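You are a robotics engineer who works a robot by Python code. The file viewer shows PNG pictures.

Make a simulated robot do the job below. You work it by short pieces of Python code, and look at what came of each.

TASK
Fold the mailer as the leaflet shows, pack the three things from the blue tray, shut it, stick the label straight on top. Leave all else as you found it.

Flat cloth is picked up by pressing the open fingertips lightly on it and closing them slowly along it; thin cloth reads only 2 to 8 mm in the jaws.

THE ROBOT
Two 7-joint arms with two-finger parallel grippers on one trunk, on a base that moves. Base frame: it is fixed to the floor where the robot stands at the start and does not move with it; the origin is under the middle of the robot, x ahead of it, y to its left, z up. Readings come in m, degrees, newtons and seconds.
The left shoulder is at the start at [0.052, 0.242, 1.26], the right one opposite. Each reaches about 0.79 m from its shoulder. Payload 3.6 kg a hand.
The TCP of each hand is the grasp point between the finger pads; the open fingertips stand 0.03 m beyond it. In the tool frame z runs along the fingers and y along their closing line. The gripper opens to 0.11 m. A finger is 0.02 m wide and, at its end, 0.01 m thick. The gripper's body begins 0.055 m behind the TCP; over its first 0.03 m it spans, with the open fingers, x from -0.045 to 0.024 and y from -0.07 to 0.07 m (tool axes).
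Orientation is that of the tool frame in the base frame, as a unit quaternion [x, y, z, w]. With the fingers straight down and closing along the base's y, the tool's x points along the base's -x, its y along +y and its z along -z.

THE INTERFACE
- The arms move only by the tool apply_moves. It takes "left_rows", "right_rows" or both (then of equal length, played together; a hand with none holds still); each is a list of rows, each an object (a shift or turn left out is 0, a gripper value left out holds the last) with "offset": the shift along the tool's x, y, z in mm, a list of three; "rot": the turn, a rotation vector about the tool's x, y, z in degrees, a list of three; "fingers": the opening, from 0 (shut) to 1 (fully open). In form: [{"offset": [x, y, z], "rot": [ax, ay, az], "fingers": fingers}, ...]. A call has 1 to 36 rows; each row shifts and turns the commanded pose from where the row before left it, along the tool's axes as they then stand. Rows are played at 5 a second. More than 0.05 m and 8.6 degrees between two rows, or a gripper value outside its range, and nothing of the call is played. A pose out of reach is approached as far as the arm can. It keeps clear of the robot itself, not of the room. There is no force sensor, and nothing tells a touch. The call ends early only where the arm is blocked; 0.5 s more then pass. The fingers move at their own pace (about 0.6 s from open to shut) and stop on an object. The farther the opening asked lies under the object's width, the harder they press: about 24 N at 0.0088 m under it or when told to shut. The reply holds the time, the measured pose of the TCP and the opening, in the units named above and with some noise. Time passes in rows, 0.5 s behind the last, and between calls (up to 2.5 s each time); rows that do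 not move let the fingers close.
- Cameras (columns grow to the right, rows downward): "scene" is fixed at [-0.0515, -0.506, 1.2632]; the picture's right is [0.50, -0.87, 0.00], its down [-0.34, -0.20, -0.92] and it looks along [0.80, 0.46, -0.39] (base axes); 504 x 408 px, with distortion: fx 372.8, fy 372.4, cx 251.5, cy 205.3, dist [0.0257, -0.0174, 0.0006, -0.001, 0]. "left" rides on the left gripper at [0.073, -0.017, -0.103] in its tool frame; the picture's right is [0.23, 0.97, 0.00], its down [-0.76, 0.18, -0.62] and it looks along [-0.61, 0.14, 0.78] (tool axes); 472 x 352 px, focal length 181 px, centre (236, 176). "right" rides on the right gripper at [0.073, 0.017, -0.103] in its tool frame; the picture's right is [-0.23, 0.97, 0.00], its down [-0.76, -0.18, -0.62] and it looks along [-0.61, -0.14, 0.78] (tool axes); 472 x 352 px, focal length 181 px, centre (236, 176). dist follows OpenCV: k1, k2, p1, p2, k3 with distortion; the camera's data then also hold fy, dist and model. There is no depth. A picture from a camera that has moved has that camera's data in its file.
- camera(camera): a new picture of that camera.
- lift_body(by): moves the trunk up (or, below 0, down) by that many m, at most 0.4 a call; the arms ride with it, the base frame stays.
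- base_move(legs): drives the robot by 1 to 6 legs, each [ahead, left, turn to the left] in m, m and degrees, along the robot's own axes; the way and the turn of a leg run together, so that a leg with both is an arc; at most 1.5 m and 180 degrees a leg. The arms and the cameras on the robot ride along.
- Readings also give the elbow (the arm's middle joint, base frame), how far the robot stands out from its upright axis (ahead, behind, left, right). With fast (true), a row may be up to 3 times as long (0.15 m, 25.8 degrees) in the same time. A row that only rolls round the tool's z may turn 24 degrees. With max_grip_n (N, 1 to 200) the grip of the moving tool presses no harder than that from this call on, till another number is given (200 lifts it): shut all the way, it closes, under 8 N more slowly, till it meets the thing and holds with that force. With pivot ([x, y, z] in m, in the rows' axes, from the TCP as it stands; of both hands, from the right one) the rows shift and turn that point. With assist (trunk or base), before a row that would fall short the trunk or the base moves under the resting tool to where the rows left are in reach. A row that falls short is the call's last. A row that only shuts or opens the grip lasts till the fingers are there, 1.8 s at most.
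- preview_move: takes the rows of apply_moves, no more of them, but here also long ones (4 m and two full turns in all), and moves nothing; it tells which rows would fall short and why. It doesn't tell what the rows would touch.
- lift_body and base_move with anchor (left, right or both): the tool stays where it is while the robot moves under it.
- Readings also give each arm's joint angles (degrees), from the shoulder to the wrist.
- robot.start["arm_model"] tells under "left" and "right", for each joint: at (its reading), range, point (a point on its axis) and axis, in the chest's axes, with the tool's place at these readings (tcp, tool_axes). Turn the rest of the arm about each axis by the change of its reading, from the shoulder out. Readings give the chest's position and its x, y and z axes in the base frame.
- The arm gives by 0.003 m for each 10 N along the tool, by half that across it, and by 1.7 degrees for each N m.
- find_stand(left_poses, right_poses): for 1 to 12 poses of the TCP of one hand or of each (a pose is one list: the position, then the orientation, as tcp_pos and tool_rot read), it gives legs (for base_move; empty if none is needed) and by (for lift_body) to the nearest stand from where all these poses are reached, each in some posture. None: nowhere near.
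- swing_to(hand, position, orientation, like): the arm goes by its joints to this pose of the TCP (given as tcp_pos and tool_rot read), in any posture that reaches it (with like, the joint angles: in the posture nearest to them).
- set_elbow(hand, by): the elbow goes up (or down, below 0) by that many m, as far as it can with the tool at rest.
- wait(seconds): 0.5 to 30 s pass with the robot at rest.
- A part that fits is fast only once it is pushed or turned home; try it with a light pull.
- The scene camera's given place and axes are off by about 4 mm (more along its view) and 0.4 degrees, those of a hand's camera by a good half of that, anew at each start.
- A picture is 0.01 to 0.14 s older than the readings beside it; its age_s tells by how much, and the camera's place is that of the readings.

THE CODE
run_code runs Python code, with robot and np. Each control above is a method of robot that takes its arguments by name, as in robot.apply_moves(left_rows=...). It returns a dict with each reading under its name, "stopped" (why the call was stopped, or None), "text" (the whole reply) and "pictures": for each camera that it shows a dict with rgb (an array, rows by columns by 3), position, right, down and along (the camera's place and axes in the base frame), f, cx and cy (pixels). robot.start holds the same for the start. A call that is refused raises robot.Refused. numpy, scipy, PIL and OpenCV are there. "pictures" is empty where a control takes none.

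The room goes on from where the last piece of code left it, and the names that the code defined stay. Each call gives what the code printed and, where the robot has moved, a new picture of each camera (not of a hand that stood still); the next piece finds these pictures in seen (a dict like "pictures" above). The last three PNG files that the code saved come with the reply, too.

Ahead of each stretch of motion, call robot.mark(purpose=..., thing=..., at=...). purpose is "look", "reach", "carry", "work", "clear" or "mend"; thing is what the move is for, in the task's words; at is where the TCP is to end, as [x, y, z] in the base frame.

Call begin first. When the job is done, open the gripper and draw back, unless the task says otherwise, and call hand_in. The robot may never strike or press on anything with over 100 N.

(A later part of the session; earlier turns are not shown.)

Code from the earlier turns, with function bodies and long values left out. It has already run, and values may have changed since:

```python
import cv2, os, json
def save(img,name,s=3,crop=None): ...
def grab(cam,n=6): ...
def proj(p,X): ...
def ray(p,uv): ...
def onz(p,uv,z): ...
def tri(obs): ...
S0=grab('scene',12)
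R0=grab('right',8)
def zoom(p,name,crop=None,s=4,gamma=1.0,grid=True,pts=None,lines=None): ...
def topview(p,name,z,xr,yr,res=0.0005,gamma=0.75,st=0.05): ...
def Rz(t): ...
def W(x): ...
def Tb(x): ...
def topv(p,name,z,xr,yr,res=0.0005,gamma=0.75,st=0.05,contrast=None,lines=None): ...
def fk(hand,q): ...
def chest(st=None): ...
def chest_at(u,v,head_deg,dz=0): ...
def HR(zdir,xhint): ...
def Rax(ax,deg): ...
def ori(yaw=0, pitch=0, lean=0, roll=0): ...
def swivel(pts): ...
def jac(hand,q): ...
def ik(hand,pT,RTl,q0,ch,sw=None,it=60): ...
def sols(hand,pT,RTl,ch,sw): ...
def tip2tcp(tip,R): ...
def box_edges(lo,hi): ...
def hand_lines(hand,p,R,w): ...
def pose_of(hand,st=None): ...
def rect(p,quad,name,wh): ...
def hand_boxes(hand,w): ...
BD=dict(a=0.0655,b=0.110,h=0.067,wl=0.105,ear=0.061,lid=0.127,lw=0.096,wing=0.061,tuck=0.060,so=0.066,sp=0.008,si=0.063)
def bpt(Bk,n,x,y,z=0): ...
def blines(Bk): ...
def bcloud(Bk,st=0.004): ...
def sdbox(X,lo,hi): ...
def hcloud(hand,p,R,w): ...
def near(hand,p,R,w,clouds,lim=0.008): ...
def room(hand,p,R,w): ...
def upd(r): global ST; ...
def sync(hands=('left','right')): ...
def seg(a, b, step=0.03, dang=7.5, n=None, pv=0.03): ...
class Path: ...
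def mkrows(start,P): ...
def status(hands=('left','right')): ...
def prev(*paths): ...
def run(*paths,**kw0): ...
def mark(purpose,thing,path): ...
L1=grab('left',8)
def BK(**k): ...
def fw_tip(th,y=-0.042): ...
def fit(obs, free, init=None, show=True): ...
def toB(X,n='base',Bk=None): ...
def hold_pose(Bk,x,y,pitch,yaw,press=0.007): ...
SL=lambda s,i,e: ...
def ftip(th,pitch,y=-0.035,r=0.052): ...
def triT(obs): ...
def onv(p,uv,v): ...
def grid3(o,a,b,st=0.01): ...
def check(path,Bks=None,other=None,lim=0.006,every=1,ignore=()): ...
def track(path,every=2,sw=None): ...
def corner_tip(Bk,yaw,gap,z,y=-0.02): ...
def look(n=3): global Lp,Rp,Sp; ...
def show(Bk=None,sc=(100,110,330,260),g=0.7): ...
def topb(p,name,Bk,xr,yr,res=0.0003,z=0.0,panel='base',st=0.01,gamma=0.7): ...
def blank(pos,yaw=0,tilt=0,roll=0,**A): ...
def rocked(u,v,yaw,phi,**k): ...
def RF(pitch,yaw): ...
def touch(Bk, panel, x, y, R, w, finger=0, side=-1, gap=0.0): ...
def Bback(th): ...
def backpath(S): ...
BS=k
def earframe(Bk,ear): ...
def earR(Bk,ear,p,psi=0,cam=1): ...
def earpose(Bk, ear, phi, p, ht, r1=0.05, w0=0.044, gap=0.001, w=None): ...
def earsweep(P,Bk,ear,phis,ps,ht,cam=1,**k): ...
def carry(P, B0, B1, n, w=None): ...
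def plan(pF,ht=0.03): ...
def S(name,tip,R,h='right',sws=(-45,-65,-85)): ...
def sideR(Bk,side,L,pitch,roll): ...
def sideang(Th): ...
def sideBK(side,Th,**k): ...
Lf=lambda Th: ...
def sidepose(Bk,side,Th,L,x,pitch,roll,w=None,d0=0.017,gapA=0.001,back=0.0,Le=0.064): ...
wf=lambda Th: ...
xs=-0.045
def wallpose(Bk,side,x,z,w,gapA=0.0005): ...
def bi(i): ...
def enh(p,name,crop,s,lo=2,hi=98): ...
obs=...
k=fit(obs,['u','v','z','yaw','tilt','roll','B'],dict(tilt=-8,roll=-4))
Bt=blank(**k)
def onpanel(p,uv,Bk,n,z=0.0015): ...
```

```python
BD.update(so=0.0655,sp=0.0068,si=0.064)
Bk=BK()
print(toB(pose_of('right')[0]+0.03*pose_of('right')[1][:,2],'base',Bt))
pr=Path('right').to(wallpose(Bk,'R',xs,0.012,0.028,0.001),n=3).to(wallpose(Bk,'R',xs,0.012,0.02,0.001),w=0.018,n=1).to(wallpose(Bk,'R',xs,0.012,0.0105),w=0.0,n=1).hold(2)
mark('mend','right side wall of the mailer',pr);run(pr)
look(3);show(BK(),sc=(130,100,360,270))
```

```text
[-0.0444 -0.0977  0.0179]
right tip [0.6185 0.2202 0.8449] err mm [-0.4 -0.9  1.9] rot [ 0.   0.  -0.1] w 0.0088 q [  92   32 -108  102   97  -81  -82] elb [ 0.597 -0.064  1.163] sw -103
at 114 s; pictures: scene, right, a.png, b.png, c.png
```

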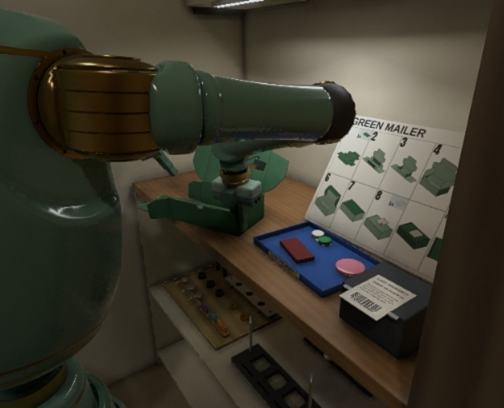

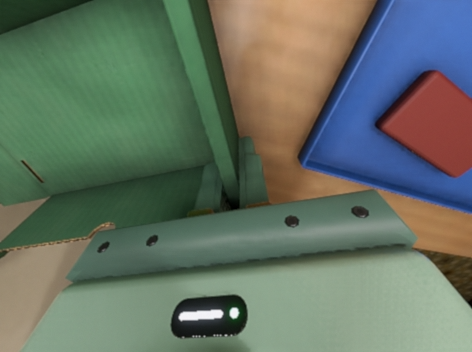

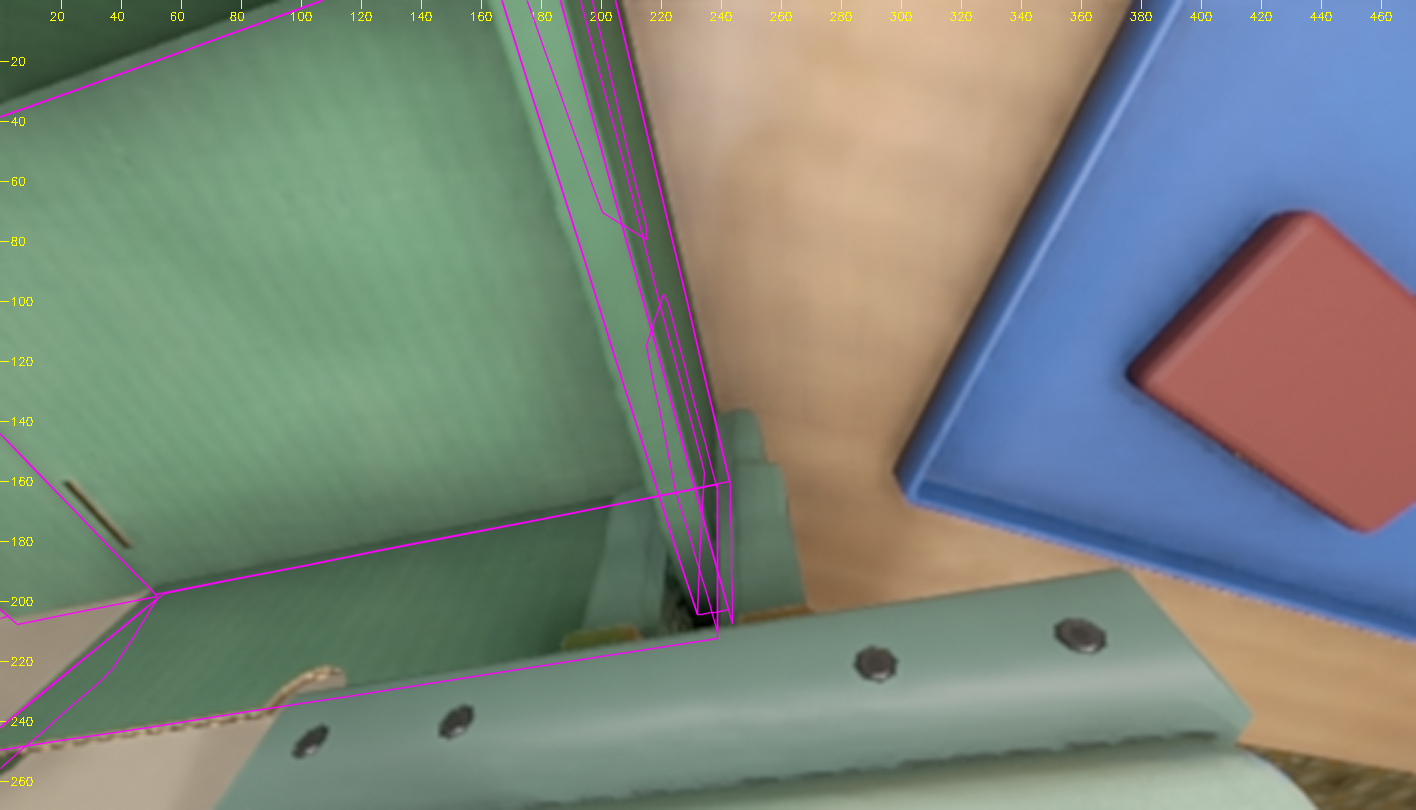

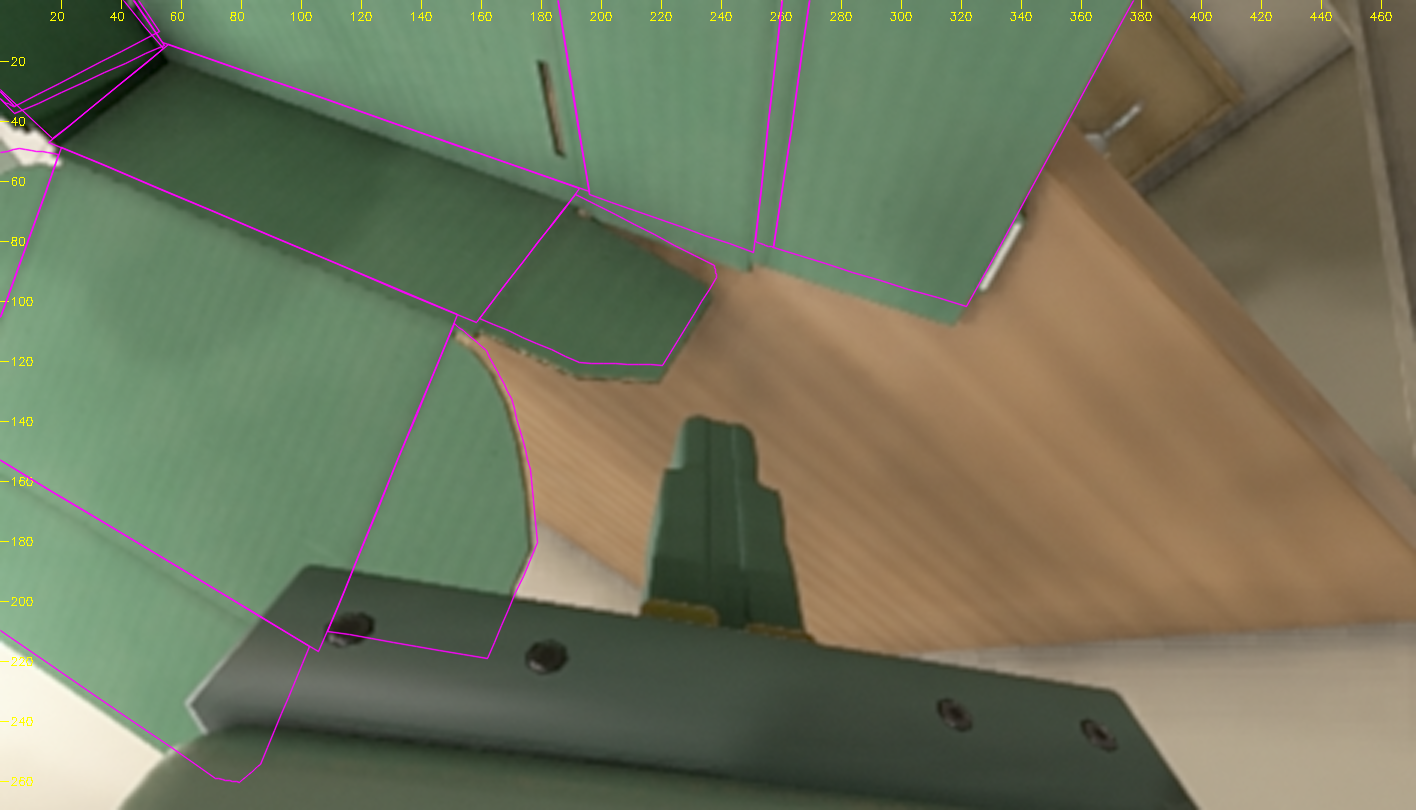

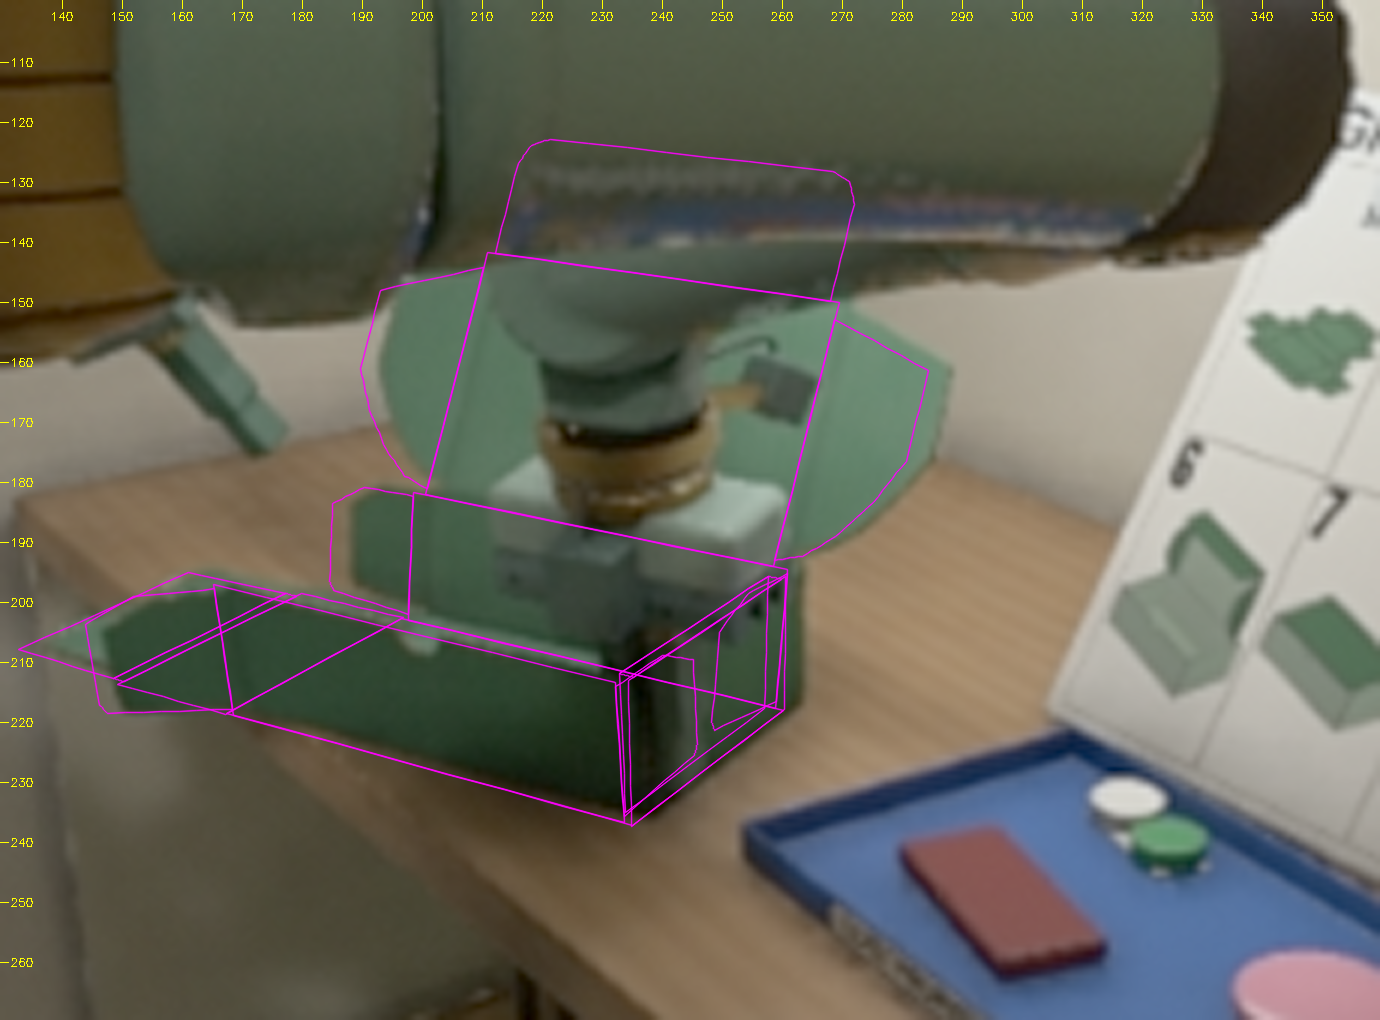

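```python
Rbefore=Rp;Lbefore=Lp
pr=Path('right').hold(1).to(d=[0,0,-0.012],n=4).hold(1)
mark('work','tabs of the right side wall',pr);run(pr,max_grip_n=10)
look(3);zoom(Rp,'a.png',(130,0,290,215),6,0.6);zoom(Rbefore,'b.png',(130,0,290,215),6,0.6);zoom(Lp,'c.png',(0,0,90,80),12,0.4)
```

```text
right tip [0.6188 0.2203 0.837 ] err mm [-0.1 -0.8  6. ] rot [-0.1 -0.4 -0. ] w 0.009 q [  92   32 -110  101   96  -79  -83] elb [ 0.599 -0.057  1.163] sw -104
at 115 s; pictures: scene, right, a.png, b.png, c.png
```

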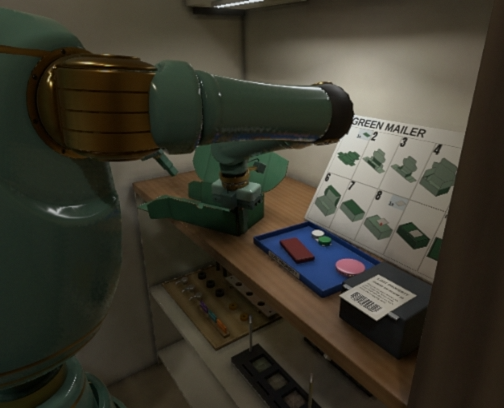

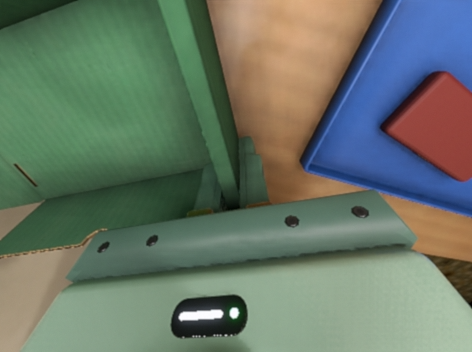

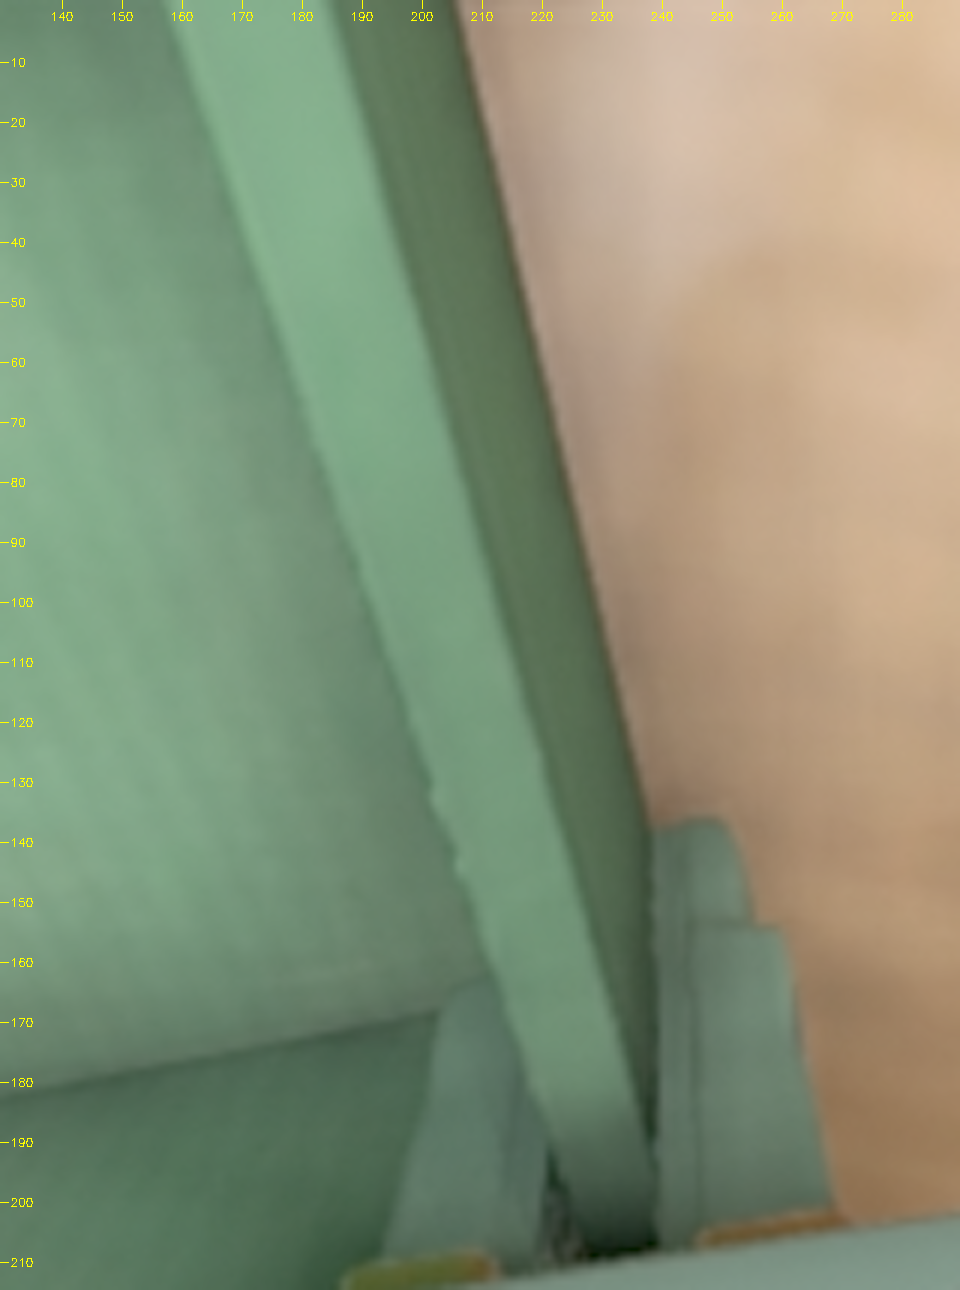

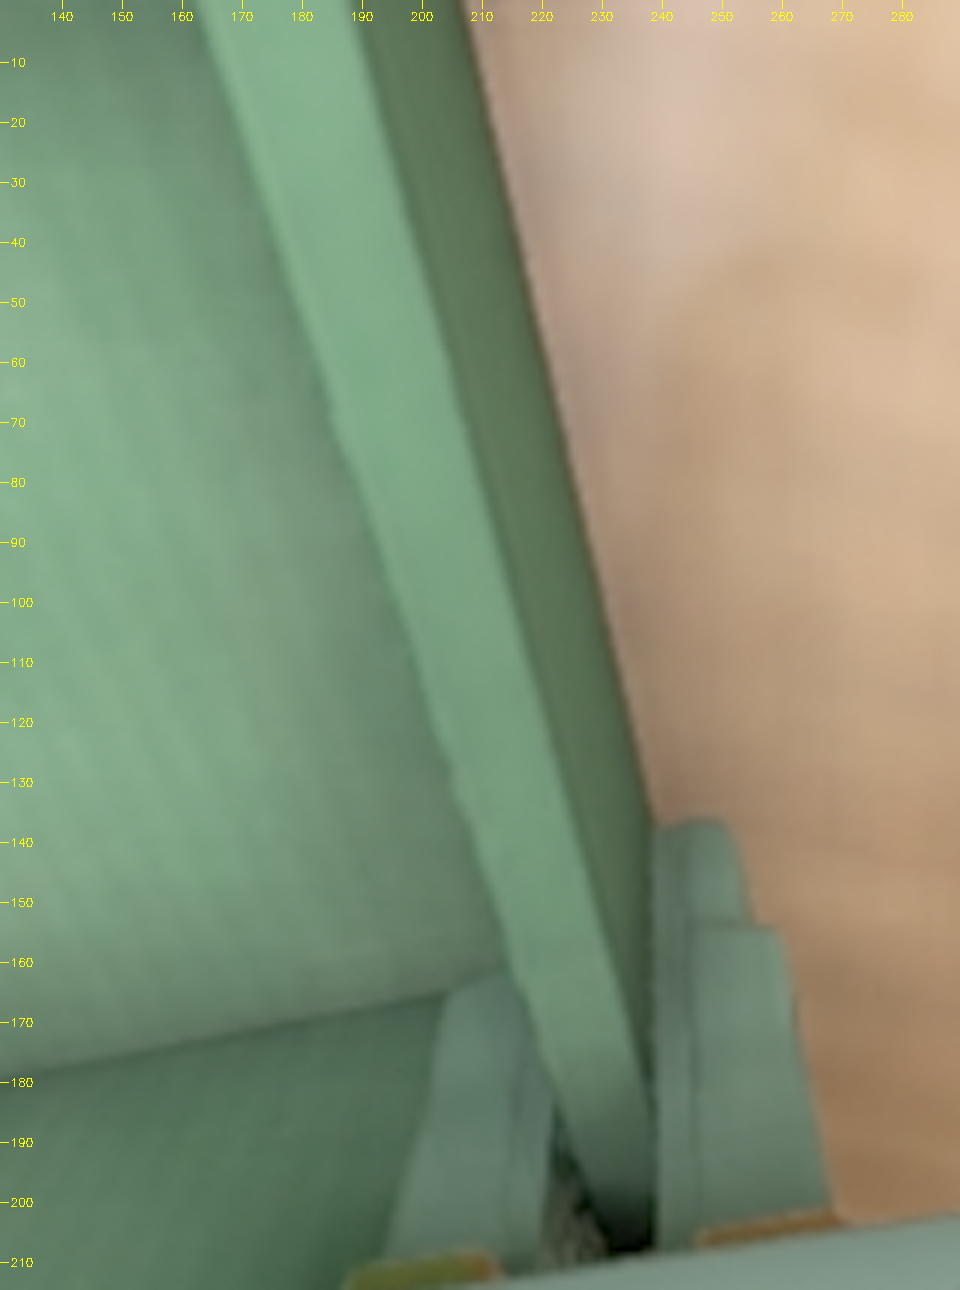

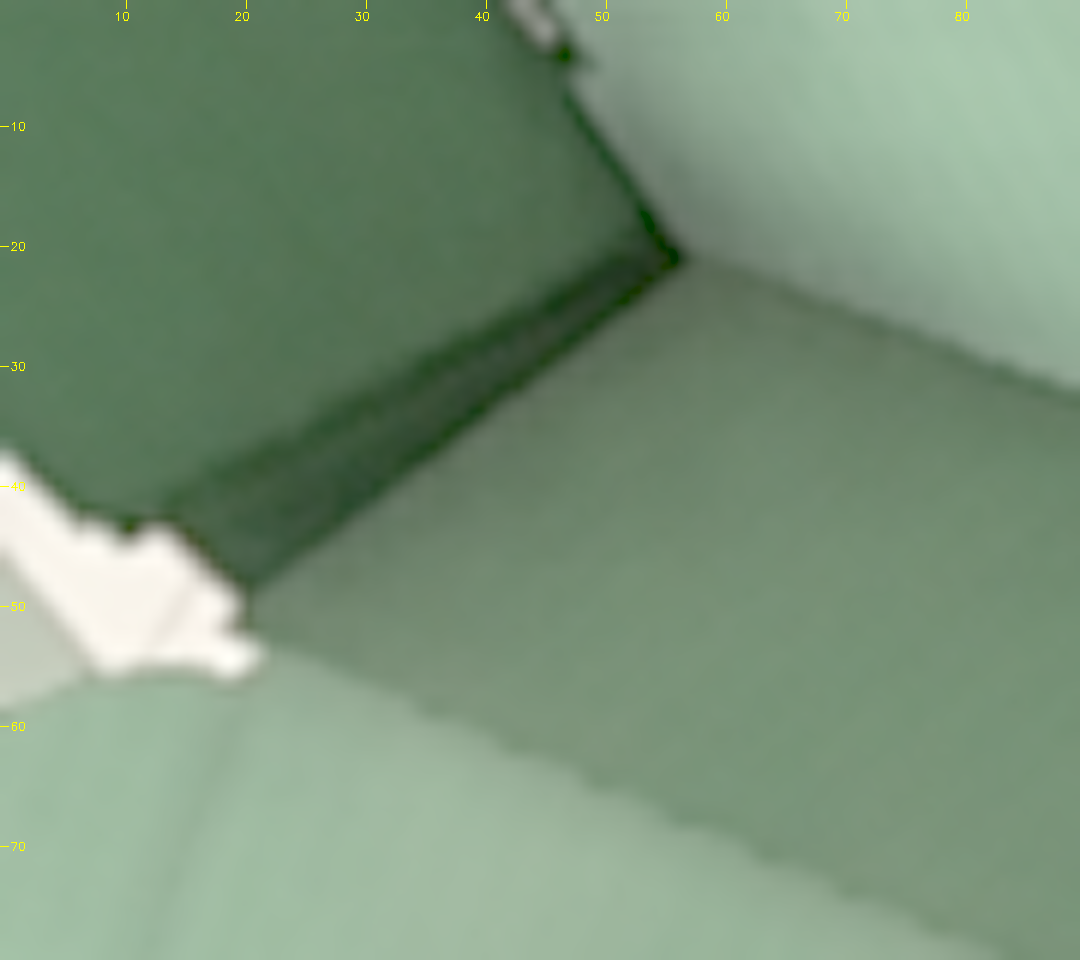

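```python
look(10)
zoom(Lbefore,'a.png',(0,0,70,60),16,0.35);zoom(Lp,'b.png',(0,0,70,60),16,0.35)
obs=[(Lp,(180,20.3),'base',0.021,0.1022,0.0015),(Lp,(186.5,51),'base',0.047,0.1022,0.0015),(Lp,(250,90),'SL',0.0655,-0.0655,0.0015),(Lp,(20.5,54),'B',0.0655,-0.0975,0.0015),(Lp,(151.5,109.5),'B',0.0655,0.0975,0.0015),(Lp,(56.5,21),'base',0.063,-0.1035,0.0015),(Lp,(219,127),'BL',0.0595,-0.048)]
k=fit(obs,['u','v','yaw','B','BL'])
```

```text
{'u': np.float64(622.5), 'v': np.float64(335.7), 'yaw': np.float64(24.9), 'B': np.float64(81.0), 'BL': np.float64(-13.4)} res [ 0.3  0.2 -0.2  0.2 -2.3 -0.2  3.2 -1.3  1.  -1.6  2.  -1.5 -0.4 -0.1]
at 115 s; pictures: a.png, b.png
```

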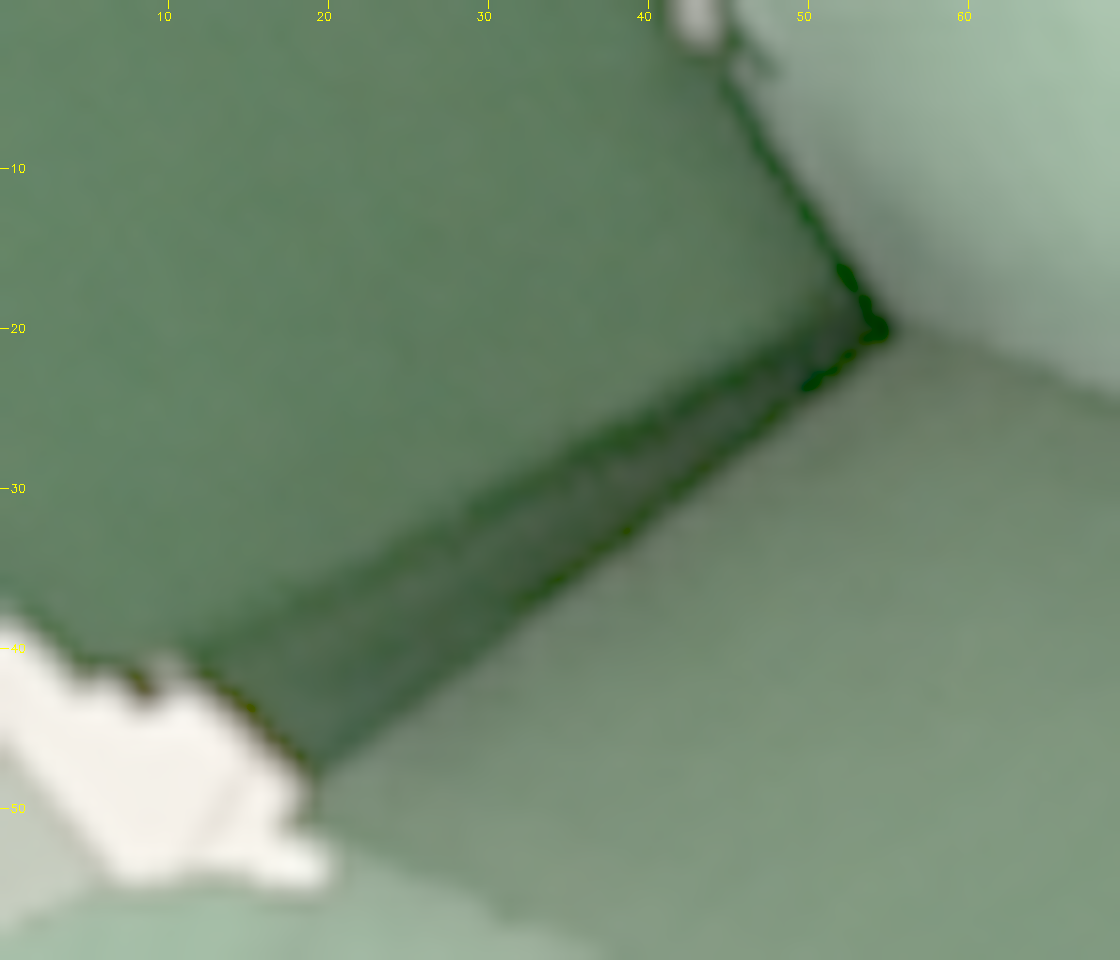

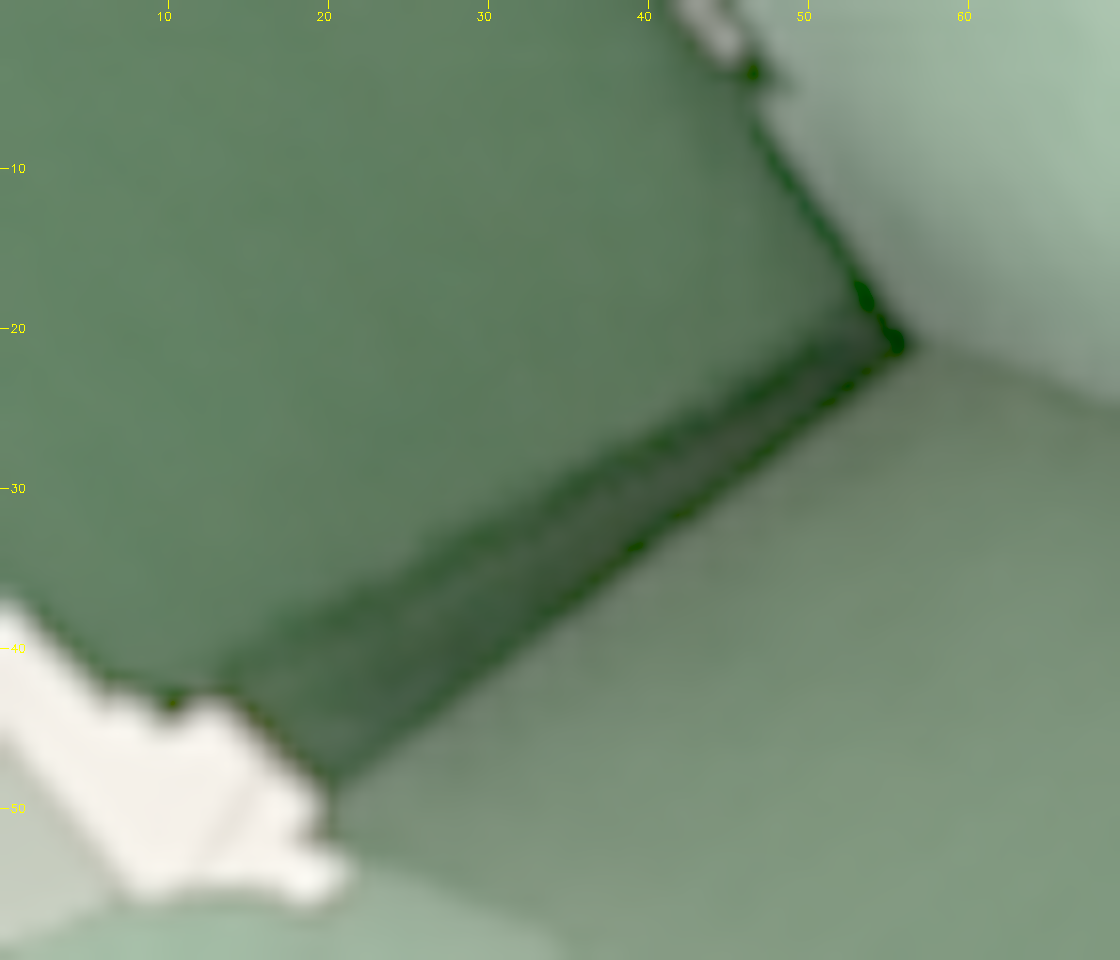

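```python
pr=Path('right').to(d=[0,0,0.002],n=2).hold(2)
mark('work','tabs of the right side wall',pr);run(pr,max_grip_n=2)
look(6);zoom(Lp,'b.png',(0,0,70,60),16,0.35);zoom(Rp,'a.png',(130,0,290,215),6,0.6)
r=robot.camera(camera='right');print(r.get('right_width'))
```

```text
right tip [0.6194 0.2216 0.8357] err mm [0.5 0.5 2.7] rot [ 0.1 -0.3  0.1] w 0.0099 q [  92   32 -110  101   95  -79  -83] elb [ 0.598 -0.06   1.164] sw -104
None
at 116 s; pictures: scene, b.png, a.png
```

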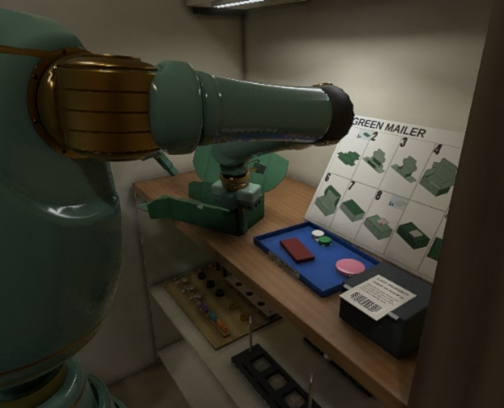

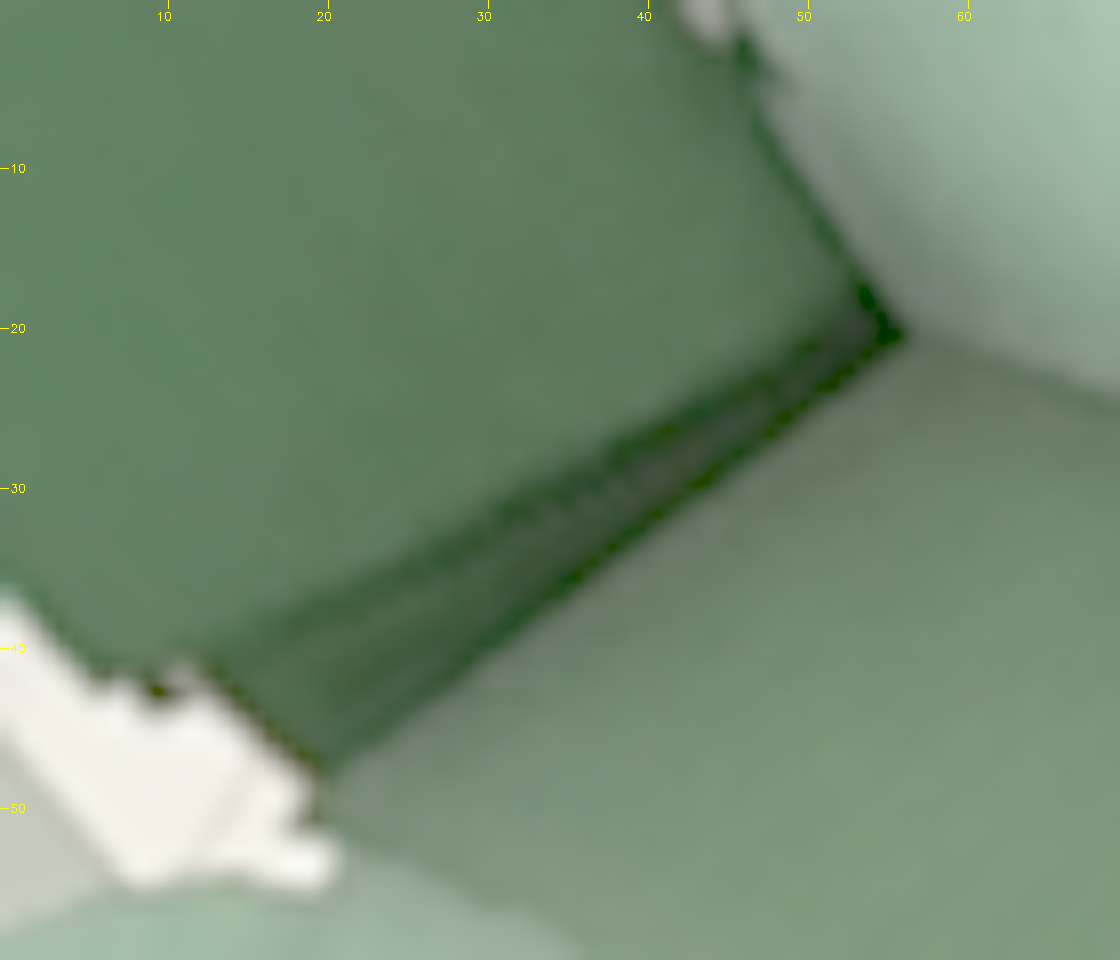

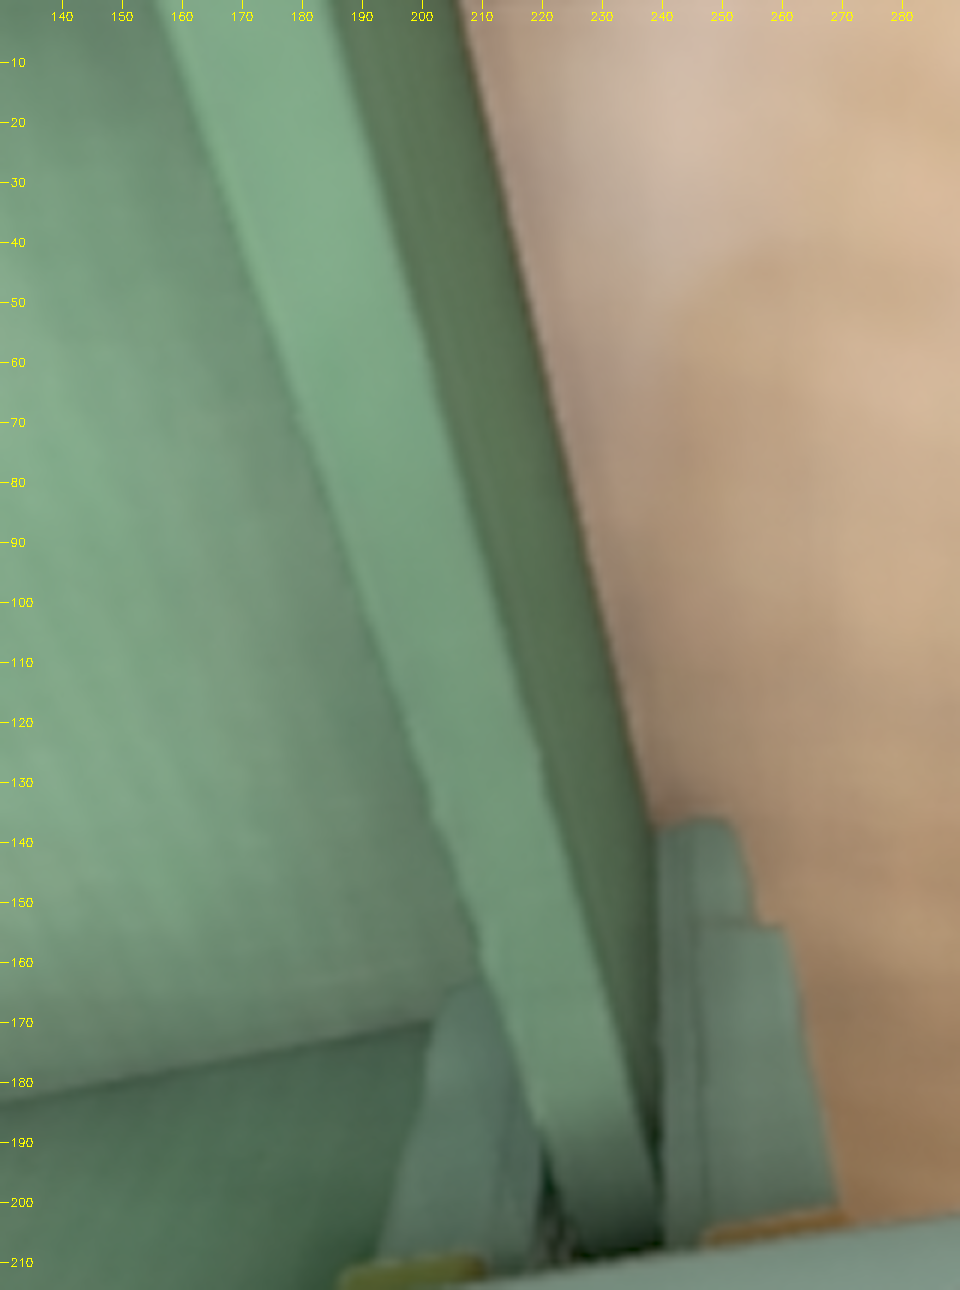

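```python
BS.update(pos=[0.6195,0.3355,0.831],yaw=25.0,BL=-13)
Bk=BK()
RP=sideR(Bk,'L',52,8,0)
def low_tip(Bk,R,x,y,z,sg=1):
    # tip on the axis so that the lowest edge of the shut fingers lies at (x,y,z) of the base frame
    c=[R@np.array([a*0.0093,b*0.0093,0]) for a in (-1,1) for b in (-1,1)];c=sorted(c,key=lambda v:v[2])[:2]
    o=0.5*(c[0]+c[1]);o[2]=c[0][2]
    return bpt(Bk,'base',x,y,z)-o
tp=low_tip(Bk,RP,0.025,-0.103,0.079)
pl=Path('left').via([bpt(Bk,'base',0.025,0.13,0.1),bpt(Bk,'base',0.022,-0.04,0.1),tp],RP,n=9)
check(pl,Bk,Path('right'),lim=0.012);track(pl,sw=50);track(pl,sw=90);prev(pl)
```

```text
left 9 {'table': (77, 0), 'wall': (123, 0), ('body', 'owrist'): (16.7, 8), ('finm', 'ocam'): (19.0, 8)}
left ik err 0.000 min [ 51.   3. -57.  66.  85. -88.  55.] max [ 62.  32. -40.  97.  96. -66.  67.] end [ 62.   3. -57.  66.  96. -66.  55.] elbow vmax 0.611 zmin 1.015
left ik err 0.000 min [ 82.   9. -93.  66.  93. -53.  44.] max [ 85.  45. -90.  97. 124. -40.  65.] end [ 82.   9. -93.  66. 124. -40.  44.] elbow vmax 0.668 zmin 1.115
left 9 every row is in reach
at 116 s; pictures: scene
```

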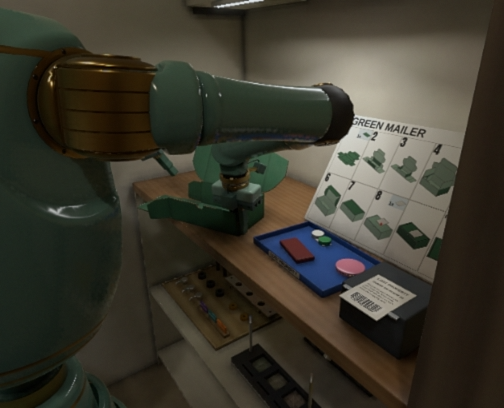

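```python
RP=sideR(Bk,'L',58,5,0)
tp=low_tip(Bk,RP,0.027,-0.103,0.079)
pl=Path('left').via([bpt(Bk,'base',0.025,0.13,0.1),bpt(Bk,'base',0.024,-0.04,0.098),tp],RP,n=9)
check(pl,Bk,Path('right'),lim=0.012)
mark('reach','top edge of the right side wall',pl);run(pl)
look(4);show(BK(),sc=(130,100,360,270))
```

```text
left 9 {'table': (76, 8), 'wall': (120, 0), ('back', 'lid'): (10.1, 8)}
left tip [0.688  0.2483 0.9196] err mm [-1.  -0.5  1. ] rot [ 0.1 -0.1  0.1] w 0.0 q [ 53  -4 -36  63  92 -79  50] elb [0.315 0.454 0.998] sw 27
at 118 s; pictures: scene, left, a.png, b.png, c.png
```

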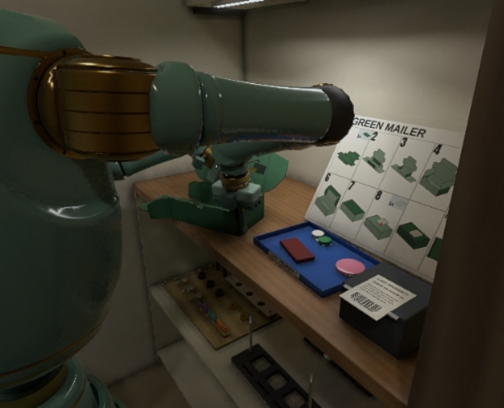

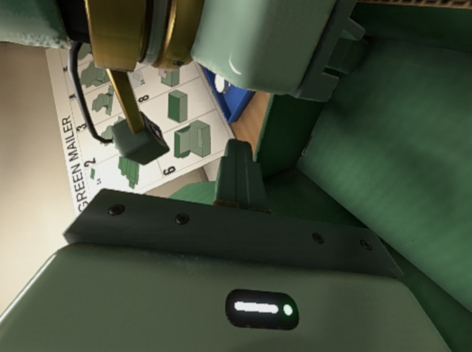

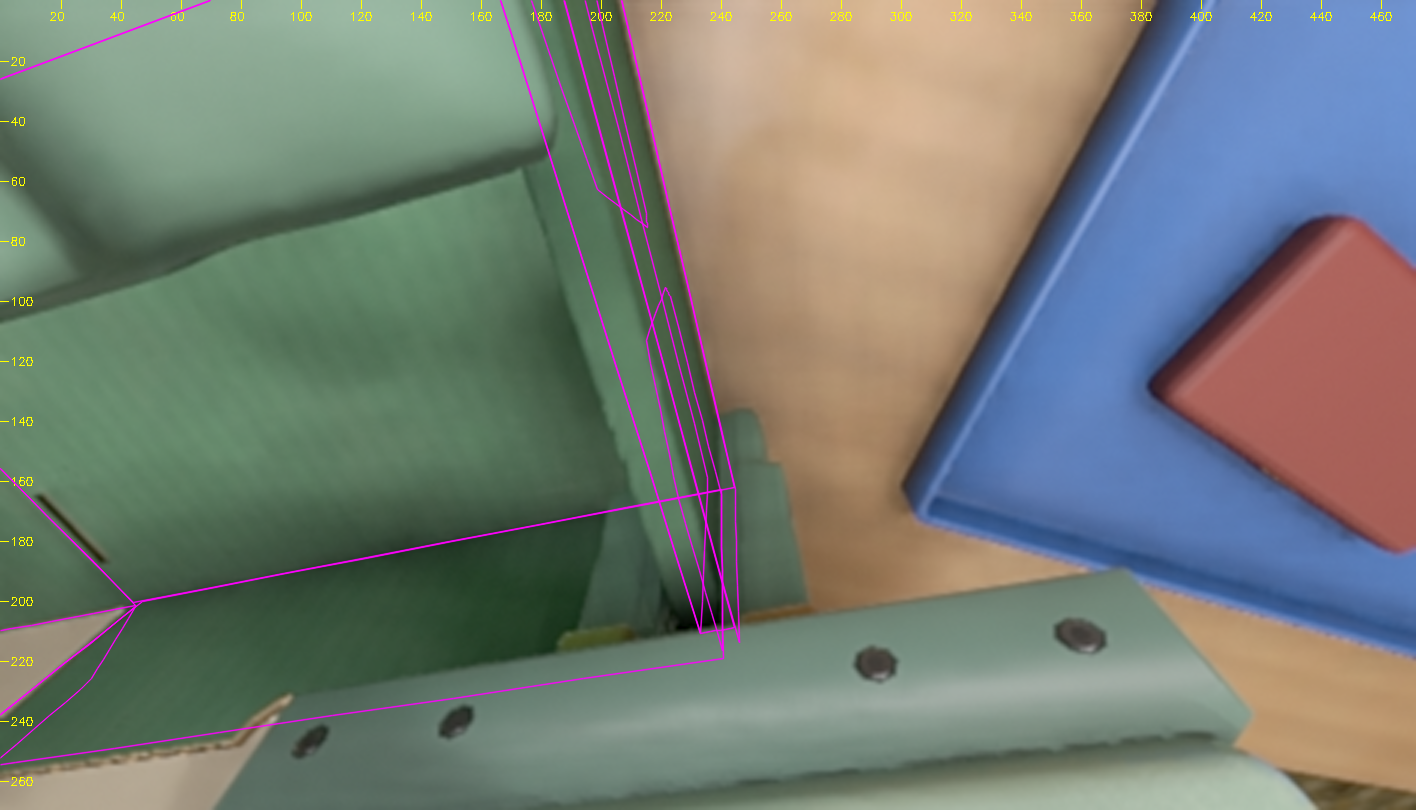

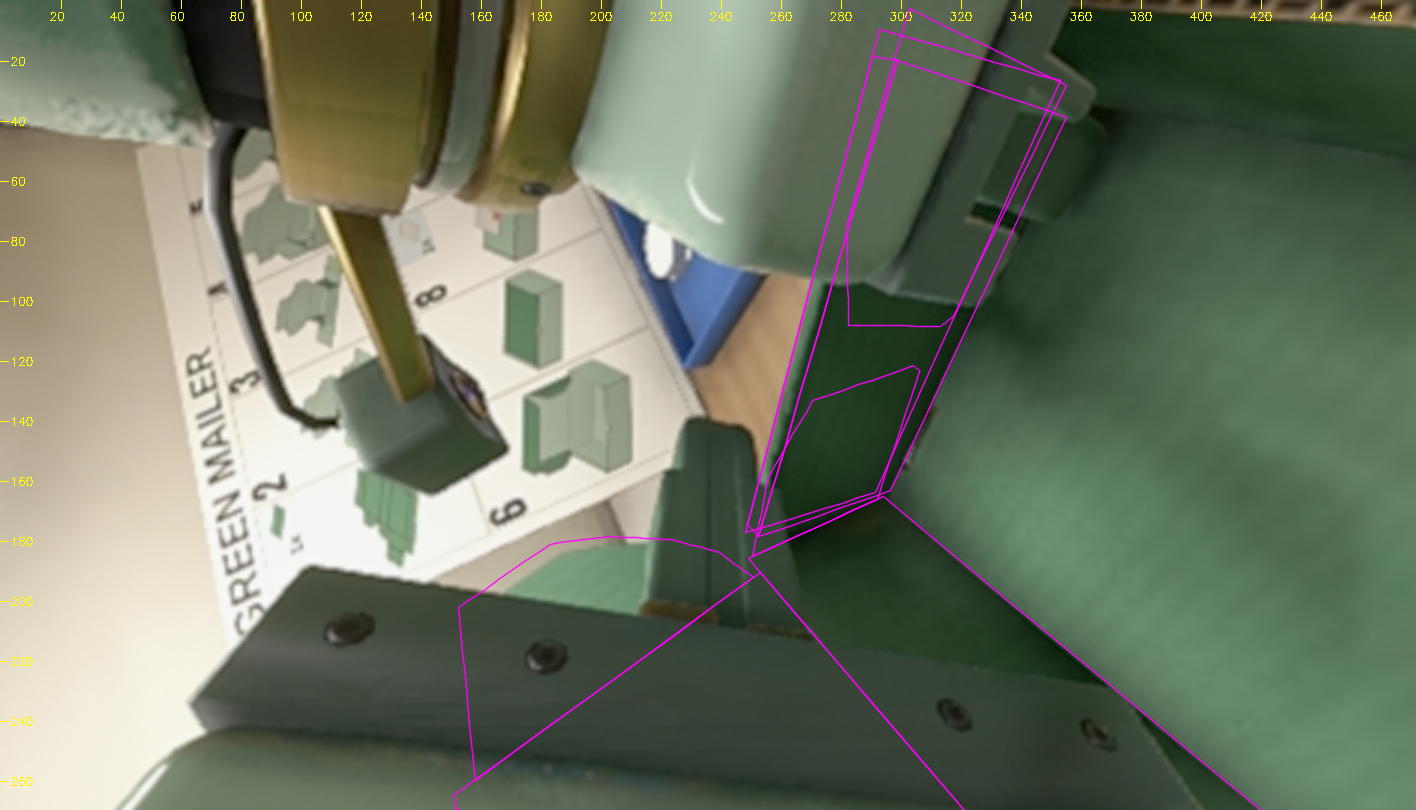

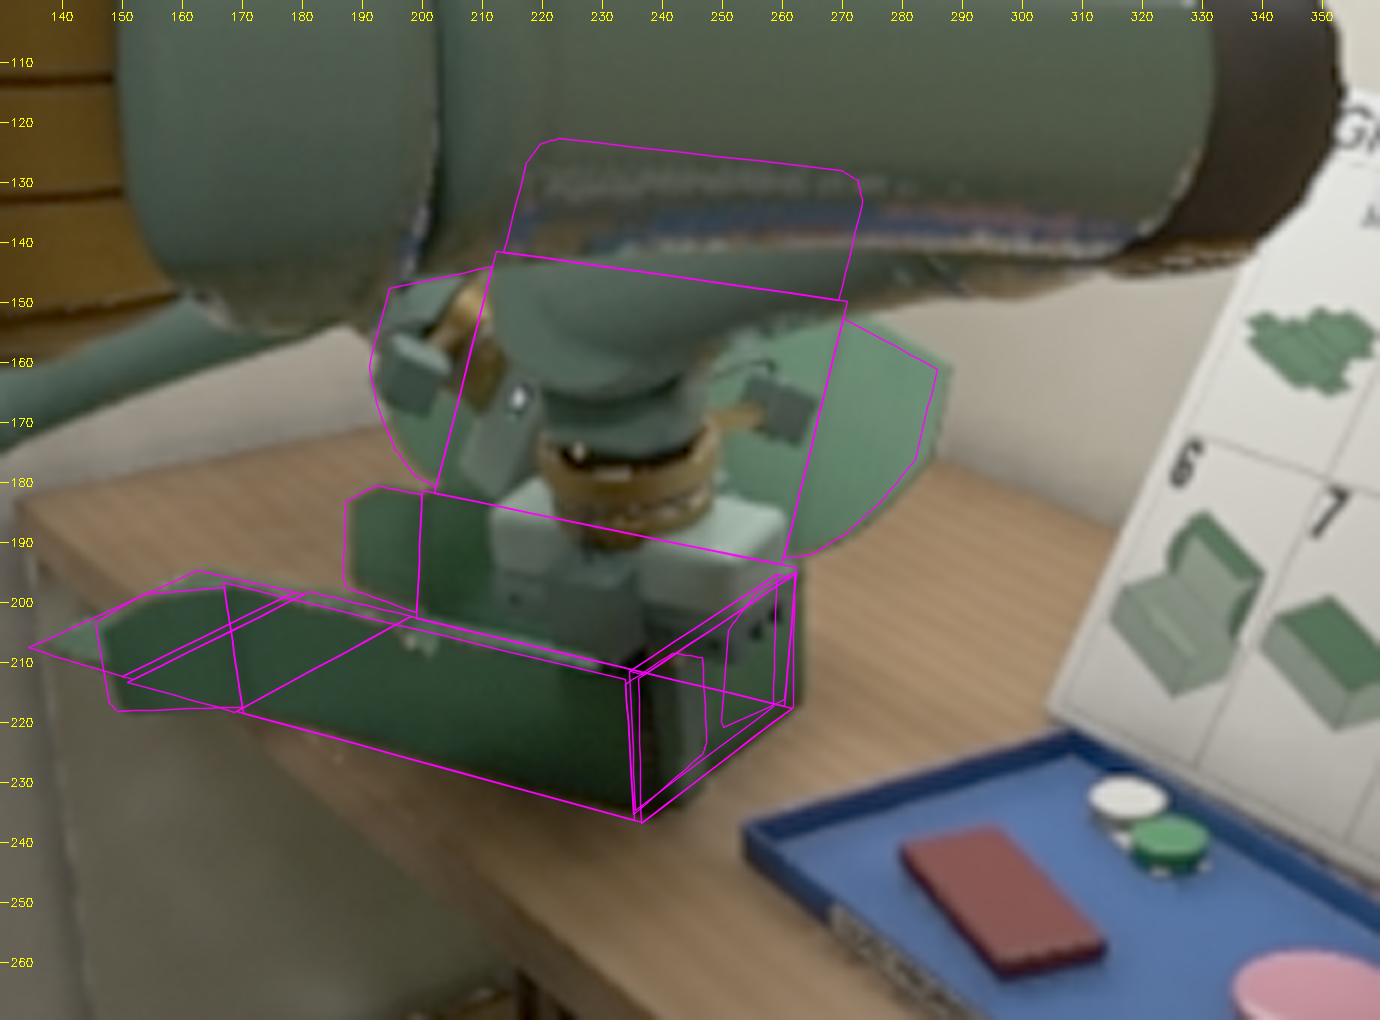

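```python
look(12);status()
zoom(Lp,'a.png',(235,85,335,185),11,0.4)
zoom(Rp,'b.png',(100,0,290,215),5,0.6)
Lbefore=Lp;Rbefore=Rp
```

```text
left tip [0.688  0.2483 0.9196] err mm [-1.  -0.5  1. ] rot [ 0.1 -0.1  0.1] w 0.0 q [ 53  -4 -36  63  92 -79  50] elb [0.315 0.454 0.998] sw 27
right tip [0.6194 0.2215 0.8353] err mm [0.5 0.4 2.3] rot [ 0.1 -0.3  0.1] w 0.0095 q [  92   32 -110  101   95  -79  -83] elb [ 0.597 -0.059  1.163] sw -104
at 118 s; pictures: a.png, b.png
```

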